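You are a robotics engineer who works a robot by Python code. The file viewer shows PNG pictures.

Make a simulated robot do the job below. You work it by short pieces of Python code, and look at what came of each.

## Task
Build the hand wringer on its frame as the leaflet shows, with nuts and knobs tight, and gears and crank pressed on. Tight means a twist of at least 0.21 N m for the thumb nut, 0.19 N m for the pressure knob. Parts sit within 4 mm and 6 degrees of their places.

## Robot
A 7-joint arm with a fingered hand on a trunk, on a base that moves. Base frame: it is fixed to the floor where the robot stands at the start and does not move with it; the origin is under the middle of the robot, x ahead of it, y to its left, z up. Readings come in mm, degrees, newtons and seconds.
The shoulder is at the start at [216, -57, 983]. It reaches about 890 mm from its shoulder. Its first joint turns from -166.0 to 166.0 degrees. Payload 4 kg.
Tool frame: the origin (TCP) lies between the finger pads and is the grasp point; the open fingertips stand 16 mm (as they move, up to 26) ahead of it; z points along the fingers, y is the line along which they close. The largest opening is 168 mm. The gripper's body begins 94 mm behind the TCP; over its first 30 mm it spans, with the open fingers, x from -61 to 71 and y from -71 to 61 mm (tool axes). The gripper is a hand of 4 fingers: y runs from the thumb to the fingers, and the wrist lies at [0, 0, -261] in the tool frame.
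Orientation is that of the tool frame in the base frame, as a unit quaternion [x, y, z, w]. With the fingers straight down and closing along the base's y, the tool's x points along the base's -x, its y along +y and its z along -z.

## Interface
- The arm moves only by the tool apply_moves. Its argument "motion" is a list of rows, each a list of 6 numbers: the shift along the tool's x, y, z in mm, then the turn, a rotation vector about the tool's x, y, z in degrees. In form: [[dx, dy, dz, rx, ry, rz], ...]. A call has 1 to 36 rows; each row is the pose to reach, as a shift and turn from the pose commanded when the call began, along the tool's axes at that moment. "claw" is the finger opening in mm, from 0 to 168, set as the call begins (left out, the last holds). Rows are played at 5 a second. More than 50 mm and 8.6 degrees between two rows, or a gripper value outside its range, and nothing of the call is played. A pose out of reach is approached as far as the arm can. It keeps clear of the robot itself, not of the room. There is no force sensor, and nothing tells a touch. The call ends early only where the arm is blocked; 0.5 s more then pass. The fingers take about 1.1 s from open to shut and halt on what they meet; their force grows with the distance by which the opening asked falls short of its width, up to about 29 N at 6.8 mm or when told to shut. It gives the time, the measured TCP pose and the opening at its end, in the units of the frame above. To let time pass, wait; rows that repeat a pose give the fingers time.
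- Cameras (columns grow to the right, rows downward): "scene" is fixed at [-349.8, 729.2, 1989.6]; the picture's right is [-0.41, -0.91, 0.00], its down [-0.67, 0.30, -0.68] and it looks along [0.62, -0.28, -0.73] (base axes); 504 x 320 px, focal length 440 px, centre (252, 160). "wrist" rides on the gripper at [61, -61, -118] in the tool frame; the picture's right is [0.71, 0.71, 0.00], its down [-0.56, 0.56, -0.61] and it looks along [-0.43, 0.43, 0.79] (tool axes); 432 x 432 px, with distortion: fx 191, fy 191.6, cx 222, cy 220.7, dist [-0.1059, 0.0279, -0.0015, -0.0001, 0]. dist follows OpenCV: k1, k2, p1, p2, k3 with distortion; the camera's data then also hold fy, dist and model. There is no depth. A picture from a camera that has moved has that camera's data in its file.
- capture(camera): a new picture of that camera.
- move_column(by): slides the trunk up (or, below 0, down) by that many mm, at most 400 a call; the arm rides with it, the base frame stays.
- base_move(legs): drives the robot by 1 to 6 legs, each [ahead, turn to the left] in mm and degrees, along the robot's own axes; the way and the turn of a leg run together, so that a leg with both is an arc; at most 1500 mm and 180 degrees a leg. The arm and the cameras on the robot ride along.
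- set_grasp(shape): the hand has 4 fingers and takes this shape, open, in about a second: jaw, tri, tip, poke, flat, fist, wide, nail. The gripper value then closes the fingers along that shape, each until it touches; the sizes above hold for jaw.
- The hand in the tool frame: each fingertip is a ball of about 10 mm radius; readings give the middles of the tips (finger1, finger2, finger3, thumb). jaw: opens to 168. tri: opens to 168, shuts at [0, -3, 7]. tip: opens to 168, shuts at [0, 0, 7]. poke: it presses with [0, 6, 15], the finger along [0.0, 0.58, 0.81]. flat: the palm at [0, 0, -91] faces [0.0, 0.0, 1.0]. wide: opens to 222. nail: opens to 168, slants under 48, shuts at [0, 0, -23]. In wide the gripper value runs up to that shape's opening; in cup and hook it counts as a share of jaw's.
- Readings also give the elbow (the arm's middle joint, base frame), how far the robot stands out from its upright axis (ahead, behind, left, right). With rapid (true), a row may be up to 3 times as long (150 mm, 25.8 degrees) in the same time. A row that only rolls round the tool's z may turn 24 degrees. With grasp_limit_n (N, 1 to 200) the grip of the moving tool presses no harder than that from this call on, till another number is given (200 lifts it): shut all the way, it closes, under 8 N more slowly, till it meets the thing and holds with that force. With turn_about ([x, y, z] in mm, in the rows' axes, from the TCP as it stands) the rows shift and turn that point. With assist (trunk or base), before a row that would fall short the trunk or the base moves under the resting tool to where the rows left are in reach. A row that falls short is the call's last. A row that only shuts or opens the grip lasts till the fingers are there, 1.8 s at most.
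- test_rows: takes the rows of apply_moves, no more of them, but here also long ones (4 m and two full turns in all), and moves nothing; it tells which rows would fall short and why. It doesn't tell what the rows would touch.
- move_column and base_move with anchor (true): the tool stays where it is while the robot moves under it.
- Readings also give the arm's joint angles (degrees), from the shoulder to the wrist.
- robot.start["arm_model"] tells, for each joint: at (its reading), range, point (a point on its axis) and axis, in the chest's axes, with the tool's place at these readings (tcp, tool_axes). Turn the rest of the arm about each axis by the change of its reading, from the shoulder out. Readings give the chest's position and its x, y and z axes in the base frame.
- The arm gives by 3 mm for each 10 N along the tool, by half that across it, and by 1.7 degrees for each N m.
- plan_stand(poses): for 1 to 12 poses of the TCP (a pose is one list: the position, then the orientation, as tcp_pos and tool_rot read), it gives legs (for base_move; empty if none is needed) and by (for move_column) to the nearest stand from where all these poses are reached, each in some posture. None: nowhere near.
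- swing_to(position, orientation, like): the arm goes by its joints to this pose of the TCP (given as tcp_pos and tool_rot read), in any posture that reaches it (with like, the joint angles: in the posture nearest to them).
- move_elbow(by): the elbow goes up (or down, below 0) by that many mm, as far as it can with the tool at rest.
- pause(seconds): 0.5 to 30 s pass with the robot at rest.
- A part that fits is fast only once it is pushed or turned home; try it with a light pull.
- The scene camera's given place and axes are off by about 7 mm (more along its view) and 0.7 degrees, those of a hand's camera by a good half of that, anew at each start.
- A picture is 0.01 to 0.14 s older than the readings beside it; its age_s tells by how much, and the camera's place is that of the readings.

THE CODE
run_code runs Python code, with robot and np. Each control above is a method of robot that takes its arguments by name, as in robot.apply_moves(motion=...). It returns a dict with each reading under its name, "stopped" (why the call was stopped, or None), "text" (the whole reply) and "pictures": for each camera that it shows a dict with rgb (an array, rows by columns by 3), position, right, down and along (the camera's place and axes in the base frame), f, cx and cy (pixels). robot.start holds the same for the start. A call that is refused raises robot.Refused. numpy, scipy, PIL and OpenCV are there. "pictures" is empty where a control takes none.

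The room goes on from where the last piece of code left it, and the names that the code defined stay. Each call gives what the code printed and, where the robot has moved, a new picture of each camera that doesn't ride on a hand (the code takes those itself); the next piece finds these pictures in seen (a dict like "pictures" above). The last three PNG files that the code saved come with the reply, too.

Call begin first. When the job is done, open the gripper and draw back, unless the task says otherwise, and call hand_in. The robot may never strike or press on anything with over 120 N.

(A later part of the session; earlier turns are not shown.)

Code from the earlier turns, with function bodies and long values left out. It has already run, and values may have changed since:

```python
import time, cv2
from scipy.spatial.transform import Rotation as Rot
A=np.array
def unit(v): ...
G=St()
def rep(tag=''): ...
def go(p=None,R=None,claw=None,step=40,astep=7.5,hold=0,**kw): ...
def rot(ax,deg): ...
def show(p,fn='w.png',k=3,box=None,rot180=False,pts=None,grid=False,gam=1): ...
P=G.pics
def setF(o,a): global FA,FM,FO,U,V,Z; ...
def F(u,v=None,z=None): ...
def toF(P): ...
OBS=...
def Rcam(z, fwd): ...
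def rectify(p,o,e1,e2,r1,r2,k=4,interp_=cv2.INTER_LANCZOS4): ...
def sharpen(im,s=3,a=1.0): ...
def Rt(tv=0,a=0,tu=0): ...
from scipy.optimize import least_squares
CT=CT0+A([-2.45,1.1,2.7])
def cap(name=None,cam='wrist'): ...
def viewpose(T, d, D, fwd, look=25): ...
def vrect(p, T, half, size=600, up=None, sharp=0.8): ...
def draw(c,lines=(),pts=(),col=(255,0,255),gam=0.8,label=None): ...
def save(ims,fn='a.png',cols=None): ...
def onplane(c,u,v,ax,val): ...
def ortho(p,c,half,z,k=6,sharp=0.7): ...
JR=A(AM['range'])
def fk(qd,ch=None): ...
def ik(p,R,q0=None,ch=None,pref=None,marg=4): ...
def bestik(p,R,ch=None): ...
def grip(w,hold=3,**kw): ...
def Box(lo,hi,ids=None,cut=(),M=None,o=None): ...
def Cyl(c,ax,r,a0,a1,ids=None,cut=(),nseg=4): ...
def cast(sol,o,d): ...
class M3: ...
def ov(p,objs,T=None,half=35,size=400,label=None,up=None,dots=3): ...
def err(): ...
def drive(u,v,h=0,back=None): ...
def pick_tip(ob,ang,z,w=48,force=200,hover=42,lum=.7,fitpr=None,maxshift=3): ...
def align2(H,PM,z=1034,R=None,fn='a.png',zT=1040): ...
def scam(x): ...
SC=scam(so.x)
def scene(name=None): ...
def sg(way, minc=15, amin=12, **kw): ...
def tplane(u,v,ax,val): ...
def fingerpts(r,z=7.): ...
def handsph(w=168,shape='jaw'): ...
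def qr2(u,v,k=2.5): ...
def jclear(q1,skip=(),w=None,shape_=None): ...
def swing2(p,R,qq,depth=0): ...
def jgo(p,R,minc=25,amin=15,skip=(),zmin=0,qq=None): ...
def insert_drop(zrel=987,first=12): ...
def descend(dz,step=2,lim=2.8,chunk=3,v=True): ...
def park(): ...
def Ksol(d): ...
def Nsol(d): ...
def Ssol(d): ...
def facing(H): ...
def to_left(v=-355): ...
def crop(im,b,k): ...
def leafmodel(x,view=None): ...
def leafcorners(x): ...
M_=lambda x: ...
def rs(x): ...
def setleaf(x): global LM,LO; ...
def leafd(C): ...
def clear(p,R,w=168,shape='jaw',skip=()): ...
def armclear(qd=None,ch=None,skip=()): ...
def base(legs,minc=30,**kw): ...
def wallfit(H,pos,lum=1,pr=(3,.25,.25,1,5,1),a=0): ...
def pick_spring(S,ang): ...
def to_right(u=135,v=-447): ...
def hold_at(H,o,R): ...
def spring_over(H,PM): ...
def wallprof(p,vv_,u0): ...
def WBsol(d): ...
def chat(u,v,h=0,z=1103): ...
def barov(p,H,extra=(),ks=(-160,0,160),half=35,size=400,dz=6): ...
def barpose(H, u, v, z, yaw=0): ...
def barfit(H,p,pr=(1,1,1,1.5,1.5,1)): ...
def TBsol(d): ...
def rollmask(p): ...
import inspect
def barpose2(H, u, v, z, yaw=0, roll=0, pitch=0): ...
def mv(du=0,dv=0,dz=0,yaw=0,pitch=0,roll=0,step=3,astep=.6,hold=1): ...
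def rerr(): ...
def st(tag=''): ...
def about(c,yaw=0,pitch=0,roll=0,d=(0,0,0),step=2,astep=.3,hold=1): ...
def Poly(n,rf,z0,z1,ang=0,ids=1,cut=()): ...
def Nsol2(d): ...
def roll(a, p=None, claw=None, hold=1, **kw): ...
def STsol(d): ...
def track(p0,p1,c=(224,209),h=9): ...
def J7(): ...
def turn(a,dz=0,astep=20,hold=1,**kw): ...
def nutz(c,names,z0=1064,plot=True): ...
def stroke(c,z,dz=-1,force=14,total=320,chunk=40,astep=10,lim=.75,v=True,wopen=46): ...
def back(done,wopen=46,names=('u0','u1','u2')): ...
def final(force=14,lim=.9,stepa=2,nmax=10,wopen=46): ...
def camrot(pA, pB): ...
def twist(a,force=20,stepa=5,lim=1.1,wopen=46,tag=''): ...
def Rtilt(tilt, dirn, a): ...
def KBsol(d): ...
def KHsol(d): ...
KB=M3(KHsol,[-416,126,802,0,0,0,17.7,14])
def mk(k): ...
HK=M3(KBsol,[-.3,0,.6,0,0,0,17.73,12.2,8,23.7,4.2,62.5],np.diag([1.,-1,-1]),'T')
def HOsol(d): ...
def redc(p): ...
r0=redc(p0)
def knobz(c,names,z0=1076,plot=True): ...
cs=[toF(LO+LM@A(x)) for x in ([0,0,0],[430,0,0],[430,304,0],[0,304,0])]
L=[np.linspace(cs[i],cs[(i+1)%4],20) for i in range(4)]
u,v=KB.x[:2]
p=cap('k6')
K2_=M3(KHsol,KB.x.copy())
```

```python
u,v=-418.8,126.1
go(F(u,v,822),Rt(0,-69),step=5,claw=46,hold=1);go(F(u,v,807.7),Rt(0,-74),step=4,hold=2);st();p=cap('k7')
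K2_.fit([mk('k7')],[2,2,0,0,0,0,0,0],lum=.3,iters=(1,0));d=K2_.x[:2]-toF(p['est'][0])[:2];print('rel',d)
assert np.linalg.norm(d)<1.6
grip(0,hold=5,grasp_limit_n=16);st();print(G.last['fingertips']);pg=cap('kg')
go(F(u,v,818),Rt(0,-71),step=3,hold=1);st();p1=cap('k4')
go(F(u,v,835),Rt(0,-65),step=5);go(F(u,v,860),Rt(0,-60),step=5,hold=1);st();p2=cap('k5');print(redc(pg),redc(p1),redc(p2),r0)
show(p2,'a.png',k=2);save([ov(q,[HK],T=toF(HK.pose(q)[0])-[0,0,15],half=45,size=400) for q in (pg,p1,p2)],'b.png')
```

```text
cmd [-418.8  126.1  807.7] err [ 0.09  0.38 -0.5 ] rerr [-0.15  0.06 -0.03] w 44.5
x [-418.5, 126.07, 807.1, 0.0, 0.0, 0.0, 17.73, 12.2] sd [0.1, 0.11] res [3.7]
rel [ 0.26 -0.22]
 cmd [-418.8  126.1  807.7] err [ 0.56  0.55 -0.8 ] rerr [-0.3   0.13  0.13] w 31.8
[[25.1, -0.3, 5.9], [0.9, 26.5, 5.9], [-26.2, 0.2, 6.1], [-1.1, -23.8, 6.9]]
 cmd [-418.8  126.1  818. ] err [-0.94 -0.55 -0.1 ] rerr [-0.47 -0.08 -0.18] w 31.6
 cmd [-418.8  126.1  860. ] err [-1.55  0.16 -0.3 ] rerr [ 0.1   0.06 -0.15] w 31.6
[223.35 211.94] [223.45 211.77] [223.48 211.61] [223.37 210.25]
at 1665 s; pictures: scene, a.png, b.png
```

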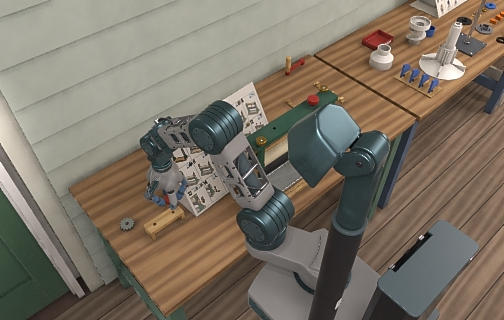

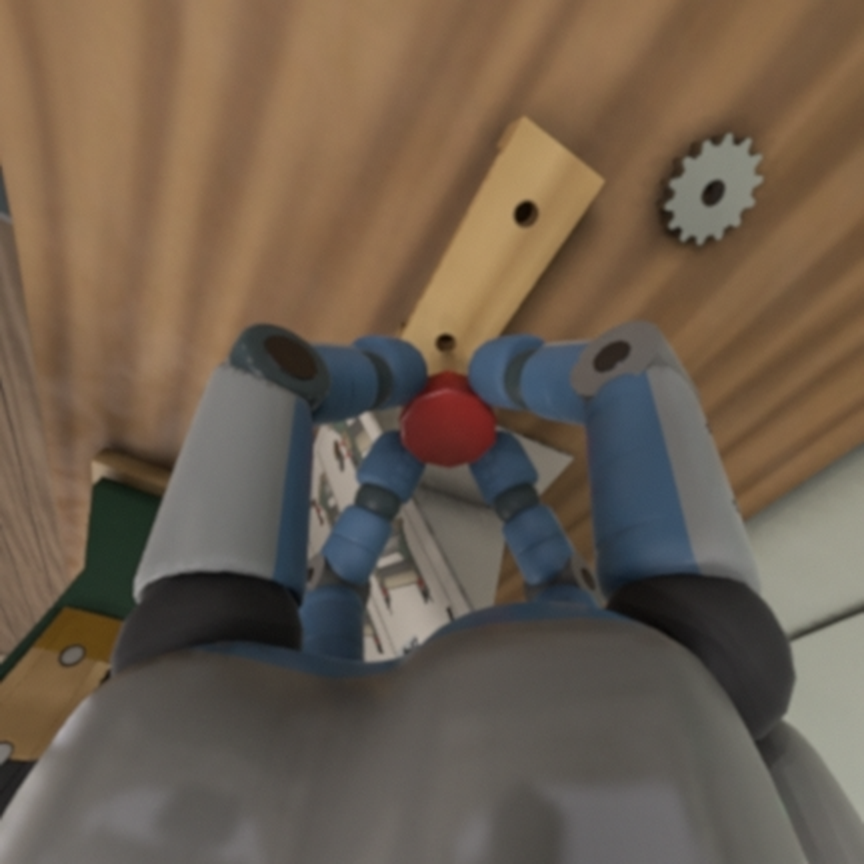

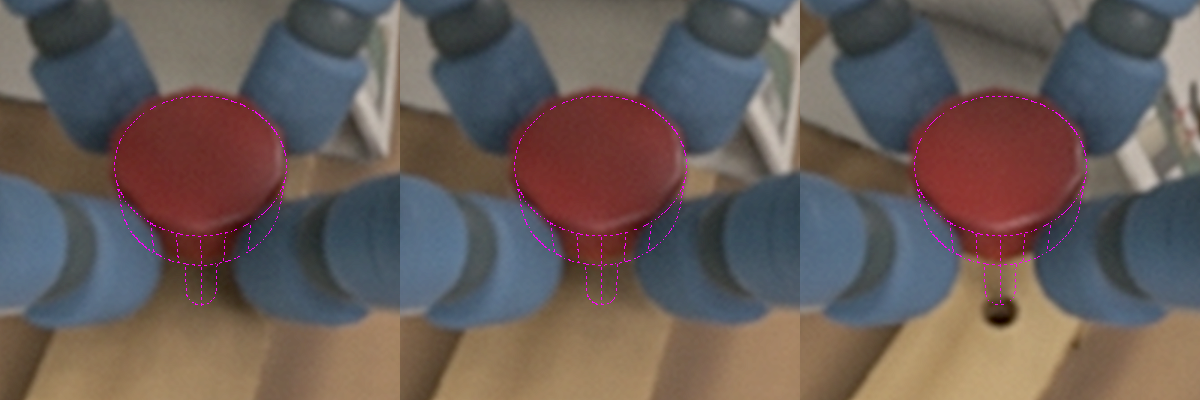

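```python
print(sg([(F(u-8,v-3,875),Rt(0,-60)),(F(-490,90,950),Rt(0,-60))],minc=12,amin=15,step=20))
print(jgo(F(-440,20,1150),Rt(0,-45),minc=25))
print(jgo(F(-84.8,0,1152),Rt(0),minc=25,zmin=1142))
go(F(-85.3,0,1128),step=8,hold=2);rep()
HO=M3(HOsol,[-85.3,0,1047.5,0,0,0,4.8]);HK.x[:3]=[-.6,.4,.2]
cap('s0');turn(90,astep=22,hold=2);cap('s1');rep();turn(-90,astep=22,hold=2);cap('s2');turn(-80,astep=22,hold=2);cap('s3');rep()
save([ov(P[k],[HO,HK],T=[-85.3,0,1058],half=25,size=500,up=[0,0,1]) for k in ('s0','s1','s2','s3')],'b.png',cols=2)
c=[draw(vrect(P[k],[-85.3,0,1058],25,500,up=[0,0,1])) for k in ('s0','s1','s2','s3')]
save([np.clip((x.astype(float)-np.percentile(x,3))*2.2,0,255).astype(np.uint8) for x in c],'a.png',cols=2)
```

```text
True
jgo [-440.   20. 1150.] J [-23.7   0.5  -9.9  93.3  -0.1  96.3  23.2] err [-0.96  0.51 -0.6 ] (111.0, 'leaf') (171, 'table') None
True
jgo [ -84.8   -0.  1152. ] J [ 26.5  -1.5 -12.8  95.7  -1.4  96.9 -68.6] err [-0.18 -0.56 -0.2 ] (70.1, 'nutL') (122, 'nutL') None
True
 t=1673.0 tcp [ 509.7  266.7 1129.5] err [-1.14 -0.37  1.5 ] rerr [-0.11  0.03 -0.03] w 30.4 stop None J [ 26.4  -0.7 -14.  101.6  -4.3  92.3 -66.3]
 t=1674.9 tcp [ 509.7  266.8 1129.2] err [-1.14 -0.27  1.2 ] rerr [0.1  0.06 0.  ] w 30.4 stop None J [ 12.4  20.6 -12.3 100.1   2.   92.3  10. ]
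 t=1678.6 tcp [ 510.1  265.6 1128.6] err [-0.74 -1.47  0.6 ] rerr [ 0.05 -0.1  -0.05] w 30.4 stop None J [  38.   -20.6  -12.5  100.1    0.7   92.2 -143. ]
at 1679 s; pictures: scene, b.png, a.png
```

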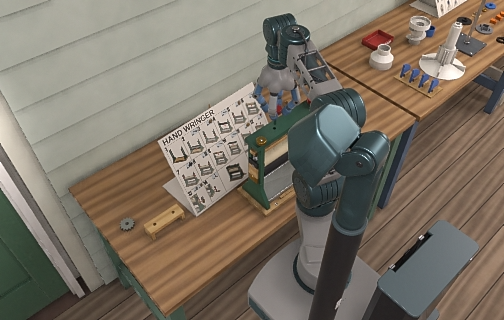

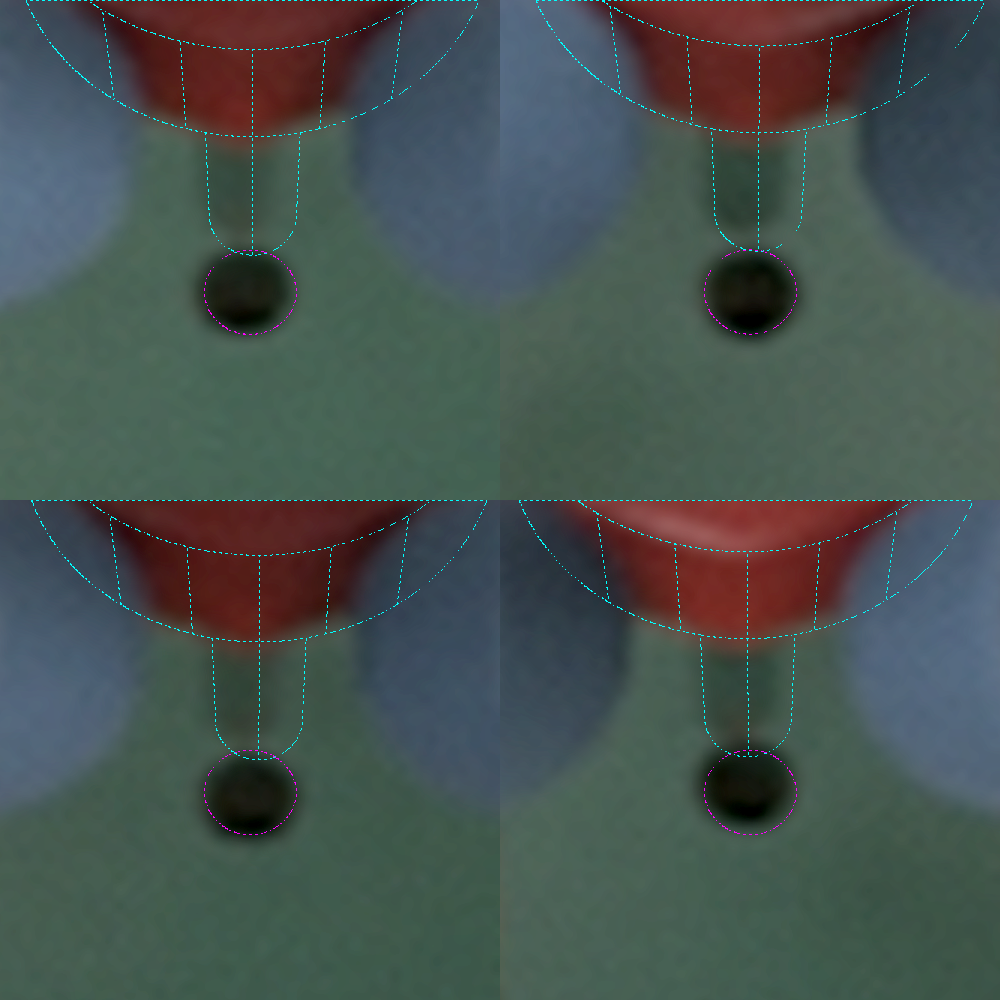

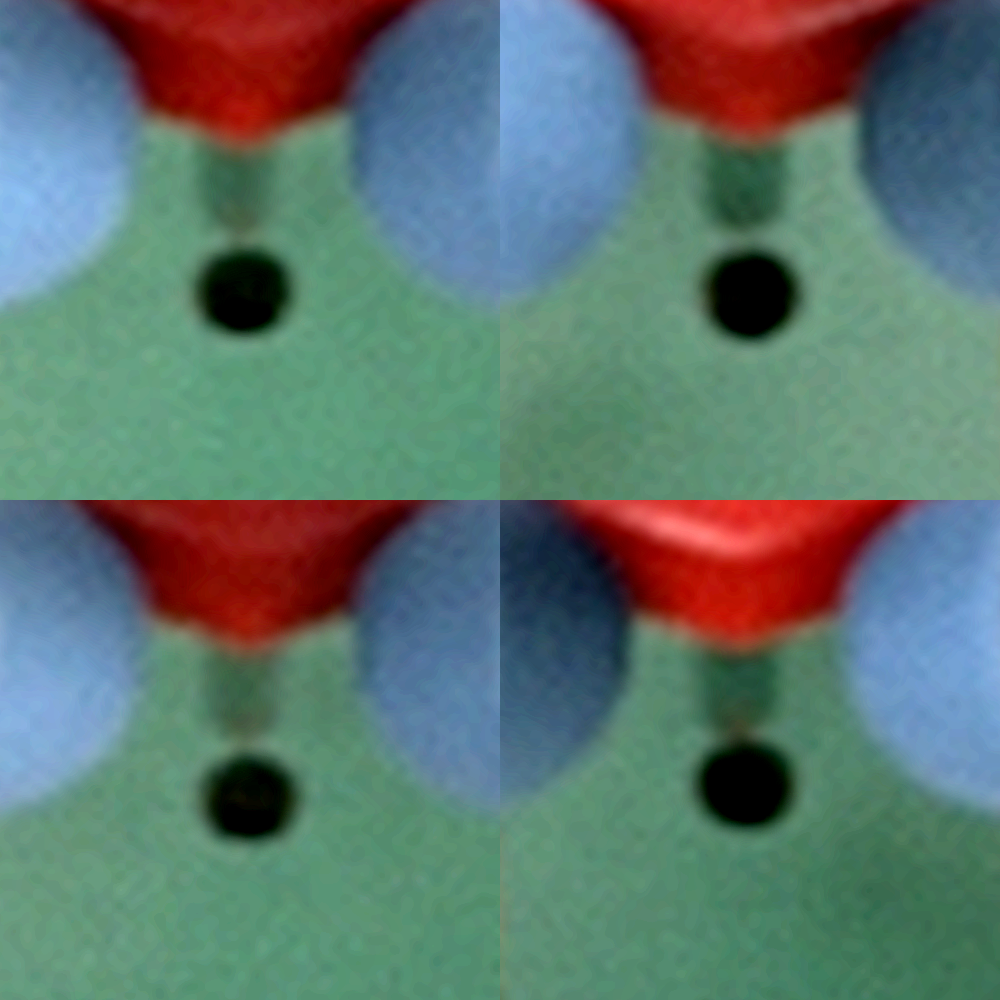

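```python
KLc=A([-85.5,-.1]);off=A([1.5,.55])
go(F(*(KLc+off),1116),step=4,hold=2);p0=cap('s4');r0=redc(p0);ims=[ov(p0,[HO,HK],T=[-85,0,1060],half=30,size=400,up=[0,0,1])]
for z in (1113,1111,1109,1107,1104,1100,1095,1090,1085,1081,1079,1077.5,1076):
    f=np.clip((z-1078)/(1108-1078),0,1)
    go(F(*(KLc+off*(.25+.75*f)),z),step=2.5,hold=1);p=cap('s6');t=redc(p)-r0;print(z,err(),rerr(),t)
    if err()[2]>2.7 or abs(t[1])>1.5: break
ims.append(ov(p,[HO,HK],T=[-85,0,z-12],half=30,size=400,up=[0,0,1]))
save(ims,'b.png')
```

```text
1113 [ 0.23 -1.17  0.4 ] [ 0.    0.   -0.16] [-0.03  0.  ]
1111 [ 0.6  -0.66 -0.6 ] [ 0.11  0.02 -0.16] [0.   0.01]
1109 [-0.38 -0.78  0.1 ] [ 0.11  0.02 -0.16] [-0.02  0.  ]
1107 [ 0.2   0.33 -0.1 ] [ 0.11  0.02 -0.16] [ 0.   -0.04]
1104 [0.18 0.62 0.1 ] [-0.02  0.11 -0.16] [-0.01 -0.06]
1100 [ 0.27  0.48 -0.7 ] [ 0.11  0.02 -0.16] [-0.01 -0.04]
1095 [-0.53 -0.29  0.7 ] [-0.02  0.11 -0.16] [ 0.01 -0.14]
1090 [-1.11  0.01  0.3 ] [ 0.11  0.02 -0.16] [-0.03 -0.09]
1085 [-0.33  0.32  0.3 ] [-0.02  0.11 -0.16] [-0.05 -0.07]
1081 [-0.95  0.92  2.  ] [ 0.11  0.02 -0.16] [-0.07 -0.03]
1079 [-0.52 -0.94  0.6 ] [-0.02  0.11 -0.16] [-0.07 -0.05]
1077.5 [ 0.02 -0.66  0.4 ] [ 0.11  0.02 -0.16] [-0.12 -0.19]
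1076 [-0.07 -0.63  1.7 ] [ 0.23  0.04 -0.16] [-0.2  -0.05]
at 1695 s; pictures: scene, b.png
```

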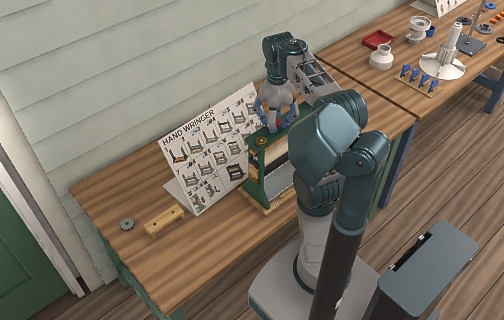

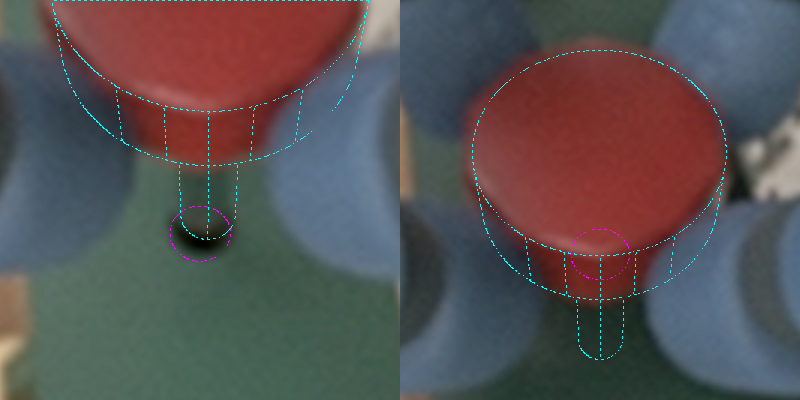

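```python
go(F(*KLc,1077.6),step=2,hold=1);grip(54,hold=3);grip(0,hold=4,grasp_limit_n=16);go(F(*KLc,1076),step=2,hold=1);done=0;o=[]
for i in range(8):
    if J7()+40>170: break
    turn(40,-.12,astep=10);done+=40;o.append((done,round(err()[2],1),round(rerr()[2],2)))
    if rerr()[2]>.8: break
print(A(o).tolist())
go(G.p+Z*1,step=2);back(done,wopen=54);N=knobz(KLc,['u0','u1','u2'])
for k in range(7):
    z=N.x[2]+.7
    t,d_=stroke(KLc,z,dz=-1.0,force=16,lim=.55)
    if t: break
    back(d_,wopen=54);N=knobz(KLc,['u0','u1','u2'])
rep();print(t,d_)
if t:
    pA=cap('twA');grip(54,hold=5);pB=cap('twB');print(camrot(pA,pB))
```

```text
[[40.0, 1.3, 0.14], [80.0, 1.8, -0.03], [120.0, 1.9, 0.17], [160.0, 1.9, 0.01], [200.0, 1.4, -0.1], [240.0, 1.3, 0.06], [280.0, 1.3, 0.09], [320.0, 1.4, 0.17]]
knob [ -85.93    0.08 1075.58] [6.6 4.7 4.9]
w 33.5 33.1 [[40.0, -0.6, -0.09], [80.0, -0.9, -0.39], [120.0, -0.9, -0.09], [160.0, -1.0, -0.08], [200.0, -1.0, -0.1], [240.0, -1.0, -0.06], [280.0, -1.2, -0.06], [320.0, -1.4, -0.32]]
knob [ -85.6    -0.15 1074.09] [7.4 4.8 5.6]
w 33.7 33.2 [[40.0, 1.2, 0.14], [80.0, 1.2, -0.03], [120.0, 1.2, 0.01], [160.0, 1.2, -0.24], [200.0, 1.1, 0.01], [240.0, 1.2, -0.17], [280.0, 1.2, 0.2], [320.0, 1.2, -0.15]]
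knob [ -86.62   -0.46 1072.82] [6.2 4.8 4.7]
w 35.3 34.2 [[40.0, -0.1, -0.2], [80.0, -0.1, -0.17], [120.0, -0.1, -0.09], [160.0, -0.4, -0.08], [200.0, -0.4, -0.21], [240.0, 0.3, -0.17], [280.0, 0.2, -0.16], [320.0, 0.8, -0.07]]
knob [ -86.17   -0.28 1071.66] [6.1 4.5 4.7]
w 34.8 33.9 [[40.0, 0.8, 0.03], [80.0, 1.4, -0.28], [120.0, 1.2, -0.09], [160.0, 0.6, 0.33], [200.0, 1.6, 0.84]]
 t=1785.6 tcp [ 510.1  267.9 1073.3] err [-0.58  0.67  1.56] rerr [ 0.14 -0.08  0.84] w 33.9 stop None J [  6.9  30.  -11.8 110.5  -1.4  81.2  38.6]
True 200
[-0.04 -0.04  0.74]
at 1788 s; pictures: scene, b.png
```

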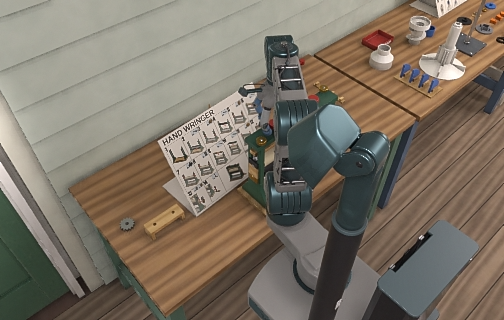

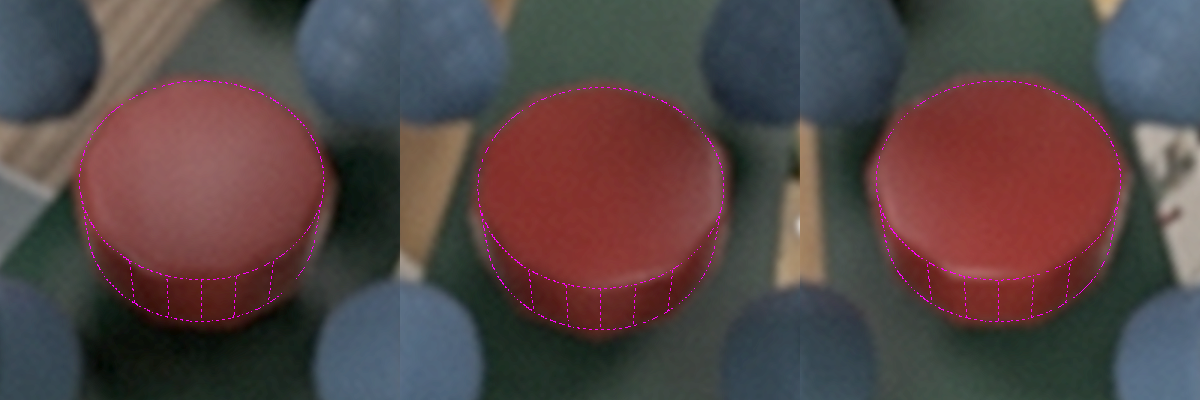

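```python
go(F(*KLc,1072),step=2);d_,tq=twist(10,force=16,stepa=2.5,lim=.8,wopen=54)
go(G.p+Z*60,step=12,hold=1)
OBS['knobL']=([-104,-19,1046],[-66,19,1073]);OBS['knobs']=([-520,105,740],[-385,148,785])
grip(168,hold=5)
print(jgo(F(-330,-60,1130),Rt(0),minc=25))
T=[-300,108,785]
p_,R_=viewpose(T,[0.15,0.7,-0.7],235,[-.1,0.7,.7],look=18)
print(toF(p_),clear(p_,R_),bestik(p_,R_))
if jgo(p_,R_,minc=20):
    p=cap('lf13');show(p,'a.png',k=2)
    im=rectify(p,LO,LM[:,0],LM[:,1],(0,160),(5,105),6.5);save([sharpen(im,7,.8)],'b.png')
```

```text
w 35.0 turned 2.5 lag [0.84] spring-back [-0.18 -0.14  0.66] torque 0.39
jgo [-330.  -60. 1130.] J [-10.   -2.2 -33.5 115.7  -0.6  97.9 -32.2] err [-0.33  1.11 -0.1 ] (49.9, 'nutL') (125, 'nutL') None
True
[-320.17   69.94  884.88] (25.3, 'leaf') (array([ 20.22, -69.44,   6.34, 143.  ,  28.22,  18.14,  -8.07]), np.float64(0.0010875656594697579))
jgo [-320.17   69.94  884.88] J [ 24.  -74.3   8.3 140.6  28.5  19.   -7.6] err [-0.62  0.67  0.62] (25.3, 'leaf') (122, 'nutL') None
at 1800 s; pictures: scene, a.png, b.png
```

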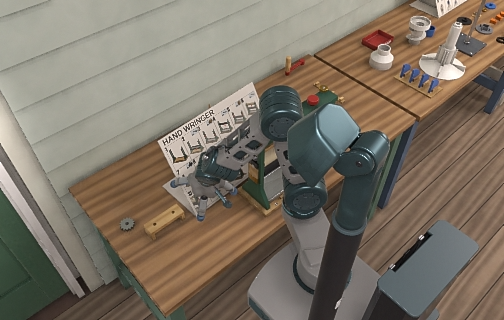

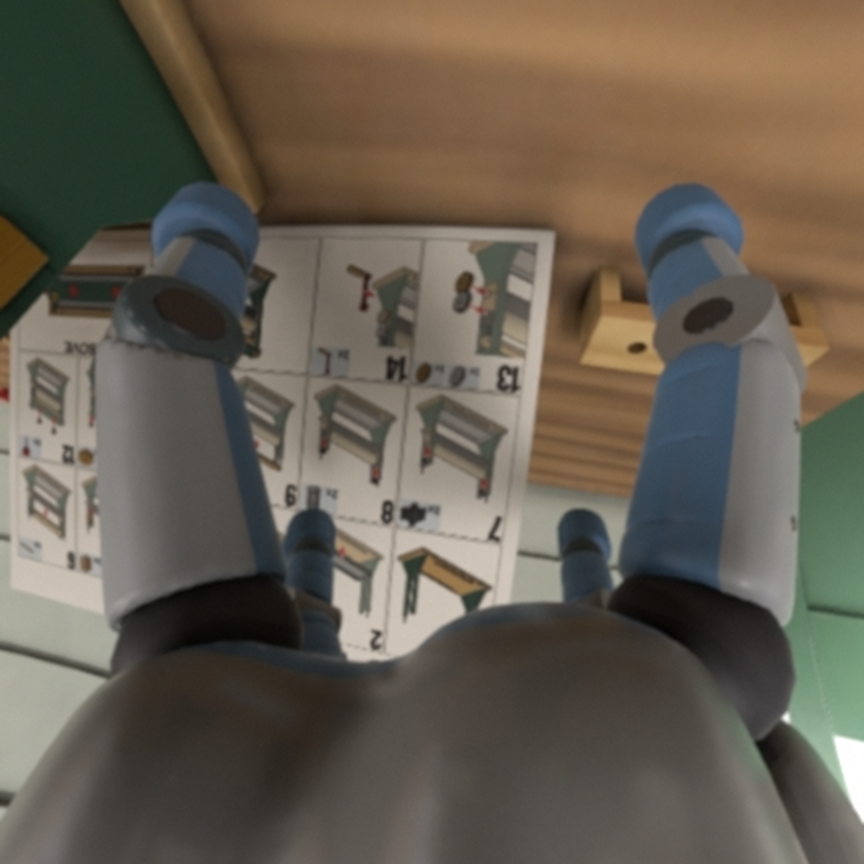

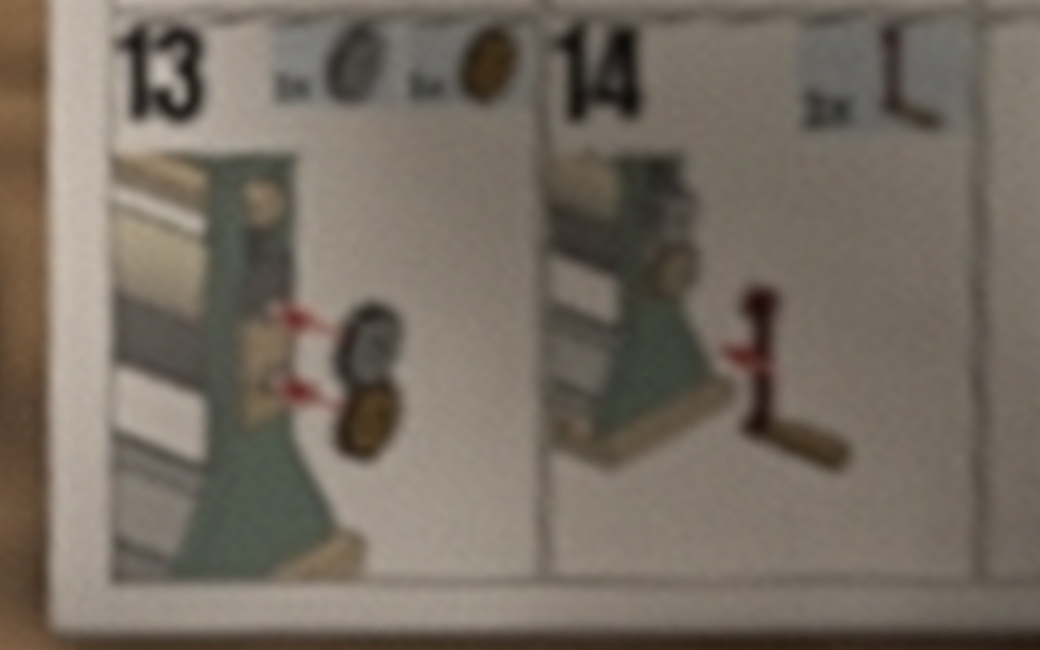

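```python
print(sg([(G.p-V*50+Z*50,G.R)],minc=20,step=20))
print(jgo(F(-500,60,980),Rt(10),minc=25))
T=[-550,210,748]
p_,R_=viewpose(T,[0.0,0.62,-0.78],200,[0,0.8,.6],look=14)
print(toF(p_),clear(p_,R_),bestik(p_,R_))
if jgo(p_,R_,minc=20): cap('g0')
go(claw=80,hold=4)
print(jgo(F(-550,210,810),Rt(0),minc=20));cap('g1')
turn(90,astep=22,hold=2);cap('g2');turn(80,astep=22,hold=2);cap('g3');rep()
save([ov(P[k],[],T=T,half=35,size=500) for k in ('g0','g1','g2','g3')],'b.png',cols=2)
```

```text
True
jgo [-500.   60.  980.] J [-32.2   0.5  -2.2 120.5   8.8  52.8 -20.5] err [-1.45 -0.27  0.6 ] (69.8, 'rollerD') (122, 'nutL') None
True
[-550.95  209.56  834.34] (6.9, 'knobs') (array([-33.16,   1.6 ,  36.59, 103.55,  13.19,  18.19, -19.97]), np.float64(6.89991318594008e-05))
JGO BLOCKED (6.9, 'knobs') (174, 'leaf') 834 [-33.16   1.6   36.59 103.55  13.19  18.19 -19.97]
jgo [-550.  210.  810.] J [-26.5   1.1  54.4  69.4   0.3  56.4 -19.8] err [-0.37  0.64 -0.1 ] (23.5, 'knobs') (135, 'leaf') None
True
 t=1811.7 tcp [573.7 773.8 809.7] err [ 0.2   0.65 -0.3 ] rerr [ 0.    0.   -0.21] w 79.2 stop None J [-43.   23.   56.7  65.    0.   58.4 145.3]
Traceback (most recent call last):
  File "code203", line 10, in <module>
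    save([ov(P[k],[],T=T,half=35,size=500) for k in ('g0','g1','g2','g3')],'b.png',cols=2)
             ~^^^
KeyError: 'g0'
at 1812 s; pictures: scene
```

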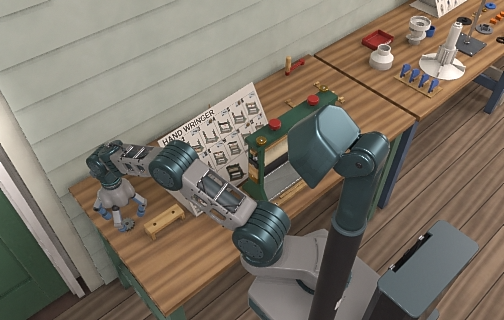

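```python
save([ov(P[k],[],T=T,half=35,size=500) for k in ('g1','g2','g3','L5')],'a.png',cols=2)
save([ortho(P['L5'],(-550,210),32,753,k=14)],'b.png')
```

```text
at 1812 s; pictures: a.png, b.png
```

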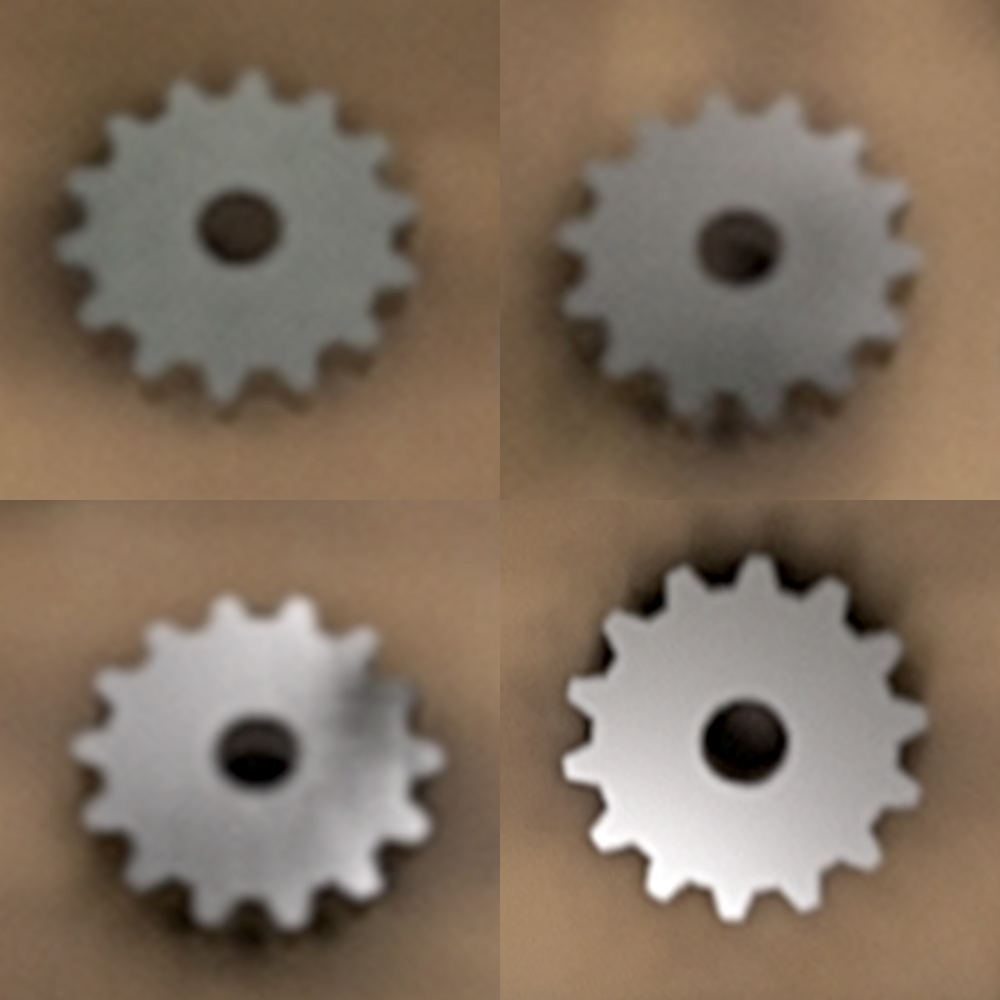

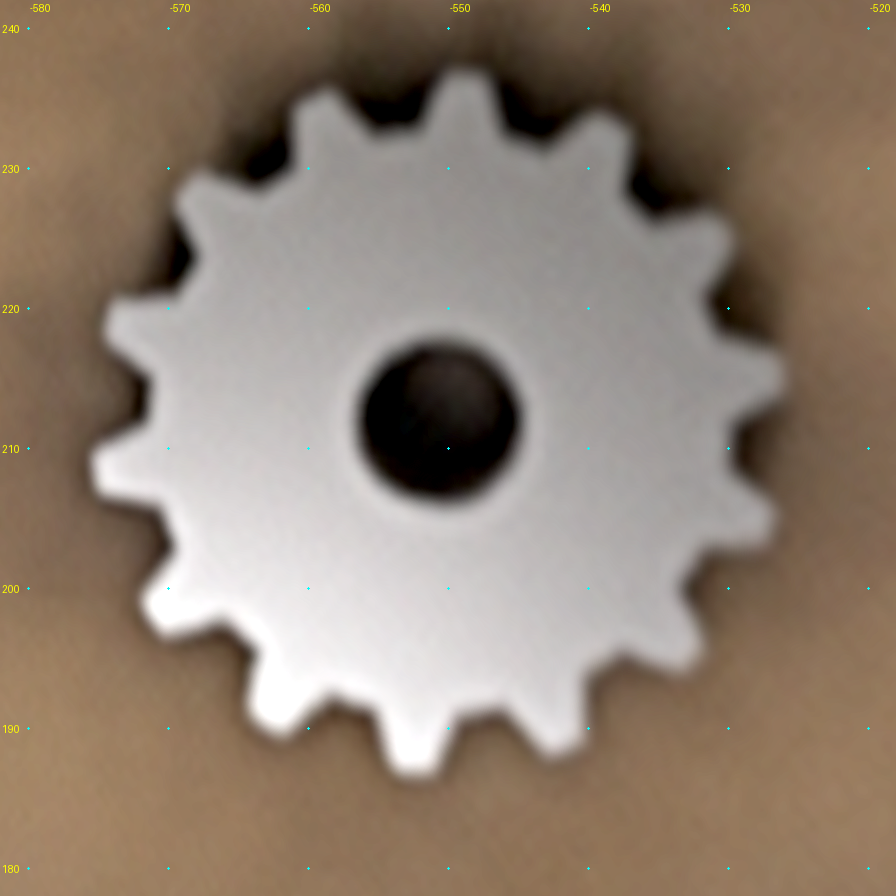

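```python
def GEsol(d):
    rt,rr,rb,h,tw=d;bore=[Cyl([0,0],2,rb,-50,50,ids=20,nseg=1)]
    s=[Cyl([0,0],2,rr,-h,0,ids=1,nseg=1,cut=bore)]
    for k in range(14):
        M=rot([0,0,1],k*360/14);s.append(Box([rr-2,-tw/2,-h],[rt,tw/2,0],ids=40,M=M,o=np.zeros(3)))
    return s
_cast0=cast
def cast(sol,o,d):
    l=_cast0(sol,o,d)
    if len(sol)>=15: l=np.where(l==42,1,np.where((l==40)|(l==41),2,l))
    return l
GG=M3(GEsol,[-550.7,211.9,753,0,0,86-3*360/14,25.1,21,5.9,10.5,4])
GG.fit([mk(k) for k in ('g1','g2','g3')]+[P['L5']],[2,2,3,0,0,3,.5,.5,.4,2,.7],lum=.6,iters=(1,0),ss=2)
save([ov(P[k],[GG],T=T,half=35,size=400) for k in ('g1','g2','g3','L5')],'a.png',cols=2)
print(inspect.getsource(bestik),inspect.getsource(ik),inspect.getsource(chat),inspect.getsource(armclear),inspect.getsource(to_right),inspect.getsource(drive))
```

```text
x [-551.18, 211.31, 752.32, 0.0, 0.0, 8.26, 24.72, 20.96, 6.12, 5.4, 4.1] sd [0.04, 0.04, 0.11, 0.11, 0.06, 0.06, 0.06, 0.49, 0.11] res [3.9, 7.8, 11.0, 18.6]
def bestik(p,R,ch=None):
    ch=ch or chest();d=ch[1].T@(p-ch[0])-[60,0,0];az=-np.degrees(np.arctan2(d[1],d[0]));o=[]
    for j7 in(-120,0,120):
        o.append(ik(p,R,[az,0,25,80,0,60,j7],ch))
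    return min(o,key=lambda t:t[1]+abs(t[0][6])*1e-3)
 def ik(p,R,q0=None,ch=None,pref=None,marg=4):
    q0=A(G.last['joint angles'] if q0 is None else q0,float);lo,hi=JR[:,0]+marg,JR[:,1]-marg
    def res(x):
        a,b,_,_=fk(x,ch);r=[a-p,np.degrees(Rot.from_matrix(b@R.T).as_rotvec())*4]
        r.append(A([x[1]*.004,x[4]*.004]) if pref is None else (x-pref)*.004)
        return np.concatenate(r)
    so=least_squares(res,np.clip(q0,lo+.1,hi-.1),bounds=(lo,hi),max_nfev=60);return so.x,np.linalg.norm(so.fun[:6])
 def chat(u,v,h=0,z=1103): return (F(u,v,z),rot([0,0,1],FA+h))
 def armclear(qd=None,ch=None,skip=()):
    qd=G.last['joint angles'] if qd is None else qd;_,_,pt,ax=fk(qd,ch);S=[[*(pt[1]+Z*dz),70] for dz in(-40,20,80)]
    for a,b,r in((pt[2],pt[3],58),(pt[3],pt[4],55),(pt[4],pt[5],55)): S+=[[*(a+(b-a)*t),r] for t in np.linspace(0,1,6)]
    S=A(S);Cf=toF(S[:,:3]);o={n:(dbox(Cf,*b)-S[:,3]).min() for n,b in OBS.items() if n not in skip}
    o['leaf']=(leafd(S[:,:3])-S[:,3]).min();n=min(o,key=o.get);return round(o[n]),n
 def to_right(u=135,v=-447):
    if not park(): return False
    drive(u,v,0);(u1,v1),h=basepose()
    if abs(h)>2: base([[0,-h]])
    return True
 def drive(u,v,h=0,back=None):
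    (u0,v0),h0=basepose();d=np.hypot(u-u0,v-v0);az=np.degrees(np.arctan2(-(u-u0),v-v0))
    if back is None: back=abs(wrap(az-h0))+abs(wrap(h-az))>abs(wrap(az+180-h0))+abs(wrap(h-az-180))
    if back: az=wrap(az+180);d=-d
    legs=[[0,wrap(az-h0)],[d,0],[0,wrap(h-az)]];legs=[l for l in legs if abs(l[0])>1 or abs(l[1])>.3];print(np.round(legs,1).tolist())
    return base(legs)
at 1812 s; pictures: a.png
```

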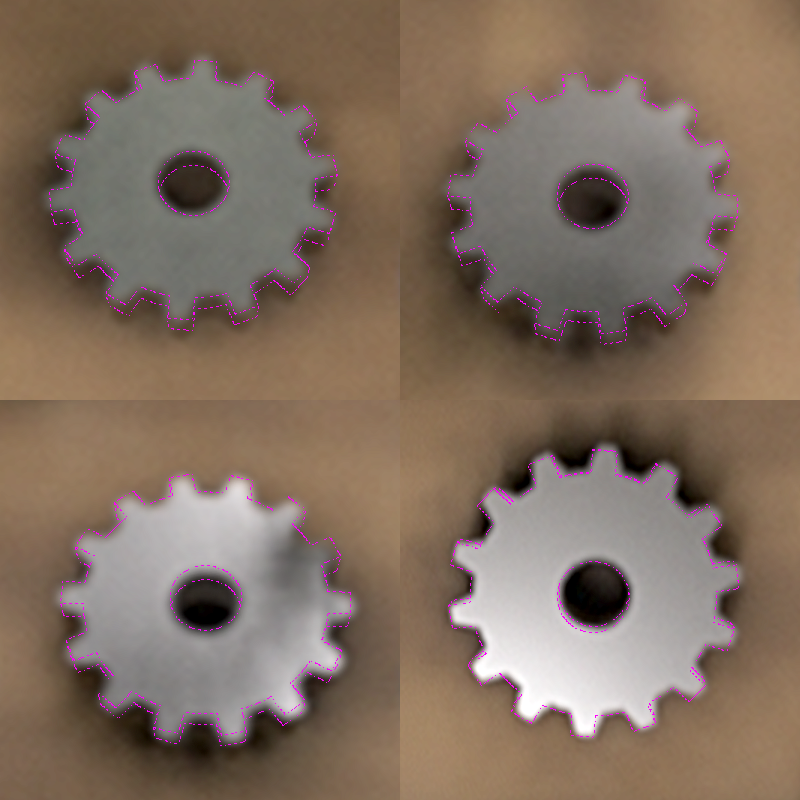

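```python
def Rh(a=0,tv=0,tz=0):
    # fingers along -U; a=0: camera above; a>0 rolls the hand clockwise as seen along the fingers
    z=unit(-U+V*np.tan(np.radians(tv))+Z*np.tan(np.radians(tz)));return Rcam(z,-Z)@rot([0,0,1],a)
def marg(q): return np.minimum(q-JR[:,0],JR[:,1]-q)
def ikh(p,R,ch):
    d=ch[1].T@(p-R[:,2]*261-ch[0])-[60,0,0];az=-np.degrees(np.arctan2(d[1],d[0]));o=[]
    for j5,j6 in((60,60),(-60,60),(60,-60),(-60,-60)):
        for j7 in (-90,90): o.append(ik(p,R,[az,0,25,100,j5,j6,j7],ch))
    o=[t for t in o if t[1]<1];return sorted(o,key=lambda t:-marg(t[0]).min())
for st_ in ((270,-450,0,1103),(270,-450,0,950),(450,-470,0,1103),(450,-470,0,950),(600,-500,20,1103),(600,-500,20,950)):
    ch=chat(*st_)
    for a in (0,-90,90):
        o=ikh(F(190,0,935),Rh(a),ch)
        print(st_,a,'cam',(Rh(a)@CT@FM).round(),[(t[0].round().tolist(),armclear(t[0],ch)) for t in o[:1]])
```

```text
(270, -450, 0, 1103) 0 cam [115.  -1.  84.] [([16.0, 30.0, 69.0, 120.0, -80.0, 46.0, 31.0], (138, 'table'))]
(270, -450, 0, 1103) -90 cam [115. -84.  -1.] [([16.0, 30.0, 69.0, 120.0, -80.0, 46.0, -59.0], (138, 'table'))]
(270, -450, 0, 1103) 90 cam [115.  84.   1.] [([16.0, 30.0, 69.0, 120.0, -80.0, 46.0, 121.0], (138, 'table'))]
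(270, -450, 0, 950) 0 cam [115.  -1.  84.] []
(270, -450, 0, 950) -90 cam [115. -84.  -1.] []
(270, -450, 0, 950) 90 cam [115.  84.   1.] []
(450, -470, 0, 1103) 0 cam [115.  -1.  84.] [([99.0, -111.0, 107.0, 6.0, -80.0, -4.0, 112.0], (138, 'table'))]
(450, -470, 0, 1103) -90 cam [115. -84.  -1.] [([99.0, -111.0, 107.0, 6.0, -80.0, -4.0, 22.0], (138, 'table'))]
(450, -470, 0, 1103) 90 cam [115.  84.   1.] [([99.0, -111.0, 107.0, 6.0, -80.0, -4.0, -158.0], (138, 'table'))]
(450, -470, 0, 950) 0 cam [115.  -1.  84.] []
(450, -470, 0, 950) -90 cam [115. -84.  -1.] []
(450, -470, 0, 950) 90 cam [115.  84.   1.] []
(600, -500, 20, 1103) 0 cam [115.  -1.  84.] [([57.0, -63.0, 76.0, 82.0, -80.0, -23.0, 69.0], (138, 'table'))]
(600, -500, 20, 1103) -90 cam [115. -84.  -1.] [([57.0, -63.0, 76.0, 82.0, -80.0, -23.0, -21.0], (138, 'table'))]
(600, -500, 20, 1103) 90 cam [115.  84.   1.] [([57.0, -63.0, 76.0, 82.0, -80.0, -23.0, 159.0], (138, 'table'))]
(600, -500, 20, 950) 0 cam [115.  -1.  84.] [([45.0, -47.0, 43.0, 108.0, -79.0, -19.0, 76.0], (122, 'table'))]
(600, -500, 20, 950) -90 cam [115. -84.  -1.] [([42.0, -43.0, 43.0, 110.0, -80.0, -19.0, -16.0], (118, 'table'))]
(600, -500, 20, 950) 90 cam [115.  84.   1.] [([85.0, -93.0, 60.0, 66.0, -67.0, -16.0, -168.0], (138, 'table'))]
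at 1812 s; pictures: none, as the robot has not moved
```

```python
def ikh(p,R,ch,j2=0):
    d=ch[1].T@(p-R[:,2]*261-ch[0])-[60,0,0];az=-np.degrees(np.arctan2(d[1],d[0]));o=[]
    for j7 in (-90,90):
        q0=A([az,j2,45,90,-50,0,j7],float)
        def res(x):
            a,b,_,_=fk(x,ch);return np.concatenate([a-p,np.degrees(Rot.from_matrix(b@R.T).as_rotvec())*4,[(x[1]-j2)*.02]])
        so=least_squares(res,q0,bounds=(JR[:,0]+2,JR[:,1]-2),max_nfev=80);o.append((so.x,np.linalg.norm(so.fun[:6])))
    return min(o,key=lambda t:t[1]+abs(t[0][6])*1e-3)
for st_ in ((650,-480,20,1103),(700,-480,30,1103),(700,-480,30,1000),(760,-480,35,1103),(760,-480,35,1000),(760,-480,35,920),(820,-480,40,1000),(820,-480,40,920)):
    ch=chat(*st_)
    for p_ in (F(185,0,935),F(260,0,890)):
        q,e=ikh(p_,Rh(0),ch);print(st_,q.round(),round(e,1),armclear(q,ch))
sc=scene() if callable(scene) else None
print(type(sc),type(SC))
c=dict(sc);c.pop('dist',None)
L=[np.linspace([400,-850,0],[1150,-850,0],9),np.linspace([1150,-850,0],[1150,-150,0],9),np.linspace([1150,-150,0],[400,-150,0],9),np.linspace([400,-150,0],[400,-850,0],9)]
save([cv2.resize(draw(c,lines=L,gam=.7),None,fx=2,fy=2,interpolation=cv2.INTER_CUBIC)],'a.png')
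```

```text
(650, -480, 20, 1103) [ 40. -49.  74.  92. -82. -29.  61.] 0.0 (138, 'table')
(650, -480, 20, 1103) [ 62. -67.  85.  77. -82. -24.  64.] 0.0 (93, 'table')
(700, -480, 30, 1103) [ 36. -37.  74.  93. -82. -30.  61.] 0.0 (138, 'table')
(700, -480, 30, 1103) [ 60. -57.  84.  80. -82. -26.  62.] 0.0 (93, 'table')
(700, -480, 30, 1000) [ 24. -20.  51. 112. -82. -24.  64.] 0.0 (128, 'table')
(700, -480, 30, 1000) [ 55. -51.  62. 102. -82. -25.  63.] 0.0 (93, 'table')
(760, -480, 35, 1103) [ 20. -15.  74.  92. -82. -28.  61.] 0.0 (138, 'table')
(760, -480, 35, 1103) [ 48. -43.  84.  82. -82. -29.  61.] 0.0 (93, 'table')
(760, -480, 35, 1000) [ 10.  -0.  52. 107. -81. -23.  68.] 0.0 (138, 'table')
(760, -480, 35, 1000) [ 42. -35.  61. 103. -82. -27.  62.] 0.0 (93, 'table')
(760, -480, 35, 920) [ 10.  -0.  37. 110. -76. -21.  81.] 0.0 (99, 'table')
(760, -480, 35, 920) [ 29. -16.  43. 116. -82. -21.  67.] 0.0 (93, 'table')
(820, -480, 40, 1000) [ 10.  -0.  55.  96. -74. -26.  77.] 0.0 (138, 'table')
(820, -480, 40, 1000) [ 26. -13.  62. 102. -82. -26.  63.] 0.0 (93, 'table')
(820, -480, 40, 920) [ 10.  -0.  41.  99. -69. -23.  89.] 0.0 (121, 'table')
(820, -480, 40, 920) [ 17.  -0.  45. 111. -80. -21.  71.] 0.0 (93, 'table')
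<class 'dict'> <class 'dict'>
at 1812 s; pictures: a.png
```

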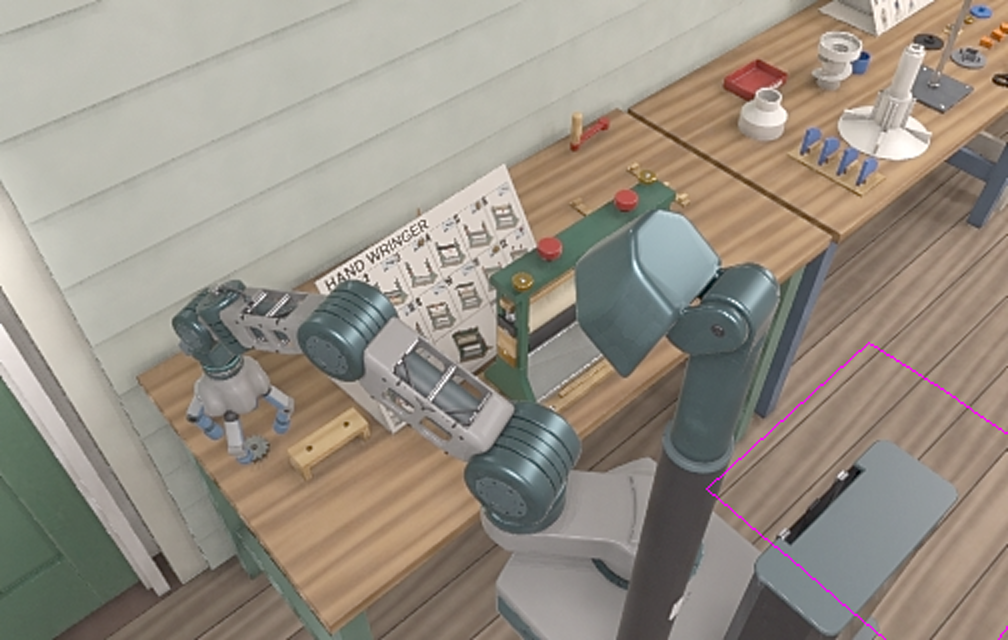

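```python
ch0=(np.zeros(3),np.eye(3))
a,b,pt,ax=fk(A([0,0,0,90,0,0,0.]),ch0);print(a,b.round(2));print(A(pt).round(),A(ax).round(2))
a,b,pt,ax=fk(A([0,0,0,90,-60,0,0.]),ch0);print(a,b.round(2))
a,b,pt,ax=fk(A([0,0,0,90,0,60,0.]),ch0);print(a,b.round(2))
a,b,pt,ax=fk(A([0,0,0,0,0,0,0.]),ch0);print(a,b.round(2),A(pt).round())
```

```text
[809.06  -0.05 298.3 ] [[-0. -0.  1.]
 [ 1. -0.  0.]
 [ 0.  1.  0.]]
[[  60.   -0. -160.]
 [ 226.   -0.  -80.]
 [ 226.   -0.    0.]
 [ 262.   -0.  262.]
 [ 474.   -0.  298.]
 [ 548.   -0.  298.]
 [ 618.   -0.  298.]] [[ 0.  0. -1.]
 [-0.  0. -1.]
 [ 0.  1.  0.]
 [ 0.  1.  0.]
 [-0.  0. -1.]
 [-0.  1.  0.]
 [ 1.  0.  0.]]
[641.29 290.5  298.34] [[-0.87  0.    0.5 ]
 [ 0.5  -0.    0.87]
 [ 0.    1.    0.  ]]
[678.77  -0.04  72.49] [[-0.    0.87  0.5 ]
 [ 1.   -0.    0.  ]
 [ 0.    0.5  -0.87]]
[226.06  -0.08 809.41] [[-0. -1. -0.]
 [ 1. -0. -0.]
 [ 0. -0.  1.]] [[  60.   -0. -160.]
 [ 226.   -0.  -80.]
 [ 226.   -0.    0.]
 [ 262.   -0.  262.]
 [ 226.   -0.  474.]
 [ 226.   -0.  549.]
 [ 226.   -0.  619.]]
at 1812 s; pictures: none, as the robot has not moved
```

```python
for st_ in ((850,-480,40,950),(900,-480,40,1000),(900,-480,40,950),(950,-480,45,1000),(950,-480,45,950),(1000,-480,48,1000),(1000,-480,48,950),(900,-540,38,950)):
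    ch=chat(*st_);o=[]
    for p_ in (F(178,0,935),F(178,0,890),F(290,0,890)):
        q,e=ikh(p_,Rh(0),ch);o.append((q.round().astype(int).tolist(),round(e)))
    print(st_,o,armclear(q,ch))
```

```text
(850, -480, 40, 950) [([6, 0, 48, 92, -67, -25, 90], 0), ([6, 0, 56, 89, -69, -27, 84], 0), ([18, 0, 51, 109, -82, -21, 66], 0)] (93, 'table')
(900, -480, 40, 1000) [([2, 0, 61, 78, -63, -27, 93], 0), ([2, 0, 69, 73, -64, -29, 90], 0), ([12, 0, 63, 97, -80, -26, 68], 0)] (93, 'table')
(900, -480, 40, 950) [([2, 0, 53, 80, -60, -25, 98], 0), ([2, 0, 60, 78, -63, -27, 94], 0), ([12, 0, 53, 101, -77, -25, 74], 0)] (93, 'table')
(950, -480, 45, 1000) [([4, 0, 67, 63, -56, -25, 103], 0), ([4, 0, 75, 58, -57, -27, 100], 0), ([13, 0, 65, 87, -74, -28, 77], 0)] (93, 'table')
(950, -480, 45, 950) [([3, 0, 59, 66, -54, -23, 107], 0), ([4, 0, 66, 64, -56, -25, 103], 0), ([13, 0, 56, 92, -71, -26, 82], 0)] (93, 'table')
(1000, -480, 48, 1000) [([3, 0, 76, 42, -49, -19, 114], 0), ([3, 0, 86, 33, -49, -20, 114], 0), ([12, 0, 68, 76, -67, -28, 87], 0)] (93, 'table')
(1000, -480, 48, 950) [([3, 0, 69, 46, -48, -17, 117], 0), ([3, 0, 76, 42, -49, -19, 114], 0), ([12, 0, 59, 81, -65, -27, 91], 0)] (93, 'table')
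(900, -540, 38, 950) [([3, 0, 63, 59, -59, -18, 108], 0), ([3, 0, 70, 56, -60, -20, 104], 0), ([13, 0, 59, 83, -74, -20, 85], 0)] (93, 'table')
at 1812 s; pictures: none, as the robot has not moved
```

```python
for nm,uv in (('pegs a',(790,152)),('pegs b',(884,180)),('pegs c',(868,192)),('white base',(885,130)),('jar',(762,125)),('tray',(755,85)),('corner',(838,236))):
    print(nm,onplane(c,uv[0]/2,uv[1]/2,2,742))
GG.x[2]=752.6;GG.x[9]=10.3
u,v=-551.0,211.4;R=Rt(0,1.9)
turn(-171.9,astep=22);go(F(u,v,780),R,claw=66,step=10,hold=2);go(F(u,v,761),step=5,hold=2);st();p=cap('g4')
G2=M3(GEsol,GG.x.copy());G2.fit([mk('g4')],[2,2,0,0,0,2,0,0,0,0,0],lum=.6,iters=(1,0),ss=2);print('rel',G2.x[:2]-toF(p['est'][0])[:2])
show(p,'a.png',k=2);save([ov(p,[G2],T=T,half=45,size=600)],'b.png')
```

```text
pegs a [789.9   97.53 742.  ]
pegs b [ 864.63 -101.15  742.  ]
pegs c [ 802.22 -100.75  742.  ]
white base [1027.96   -0.28  742.  ]
jar [824.98 203.82 742.  ]
tray [946.48 318.23 742.  ]
corner [ 632.63 -138.95  742.  ]
 cmd [-551.   211.4  761. ] err [ 1.11  0.13 -0.7 ] rerr [-0.04  0.16 -0.06] w 65.8
x [-550.95, 210.71, 752.6, 0.0, 0.0, 8.46, 24.72, 20.96, 6.12, 10.3, 4.1] sd [0.05, 0.05, 0.14] res [5.4]
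rel [-0.51 -0.76]
at 1817 s; pictures: scene, a.png, b.png
```

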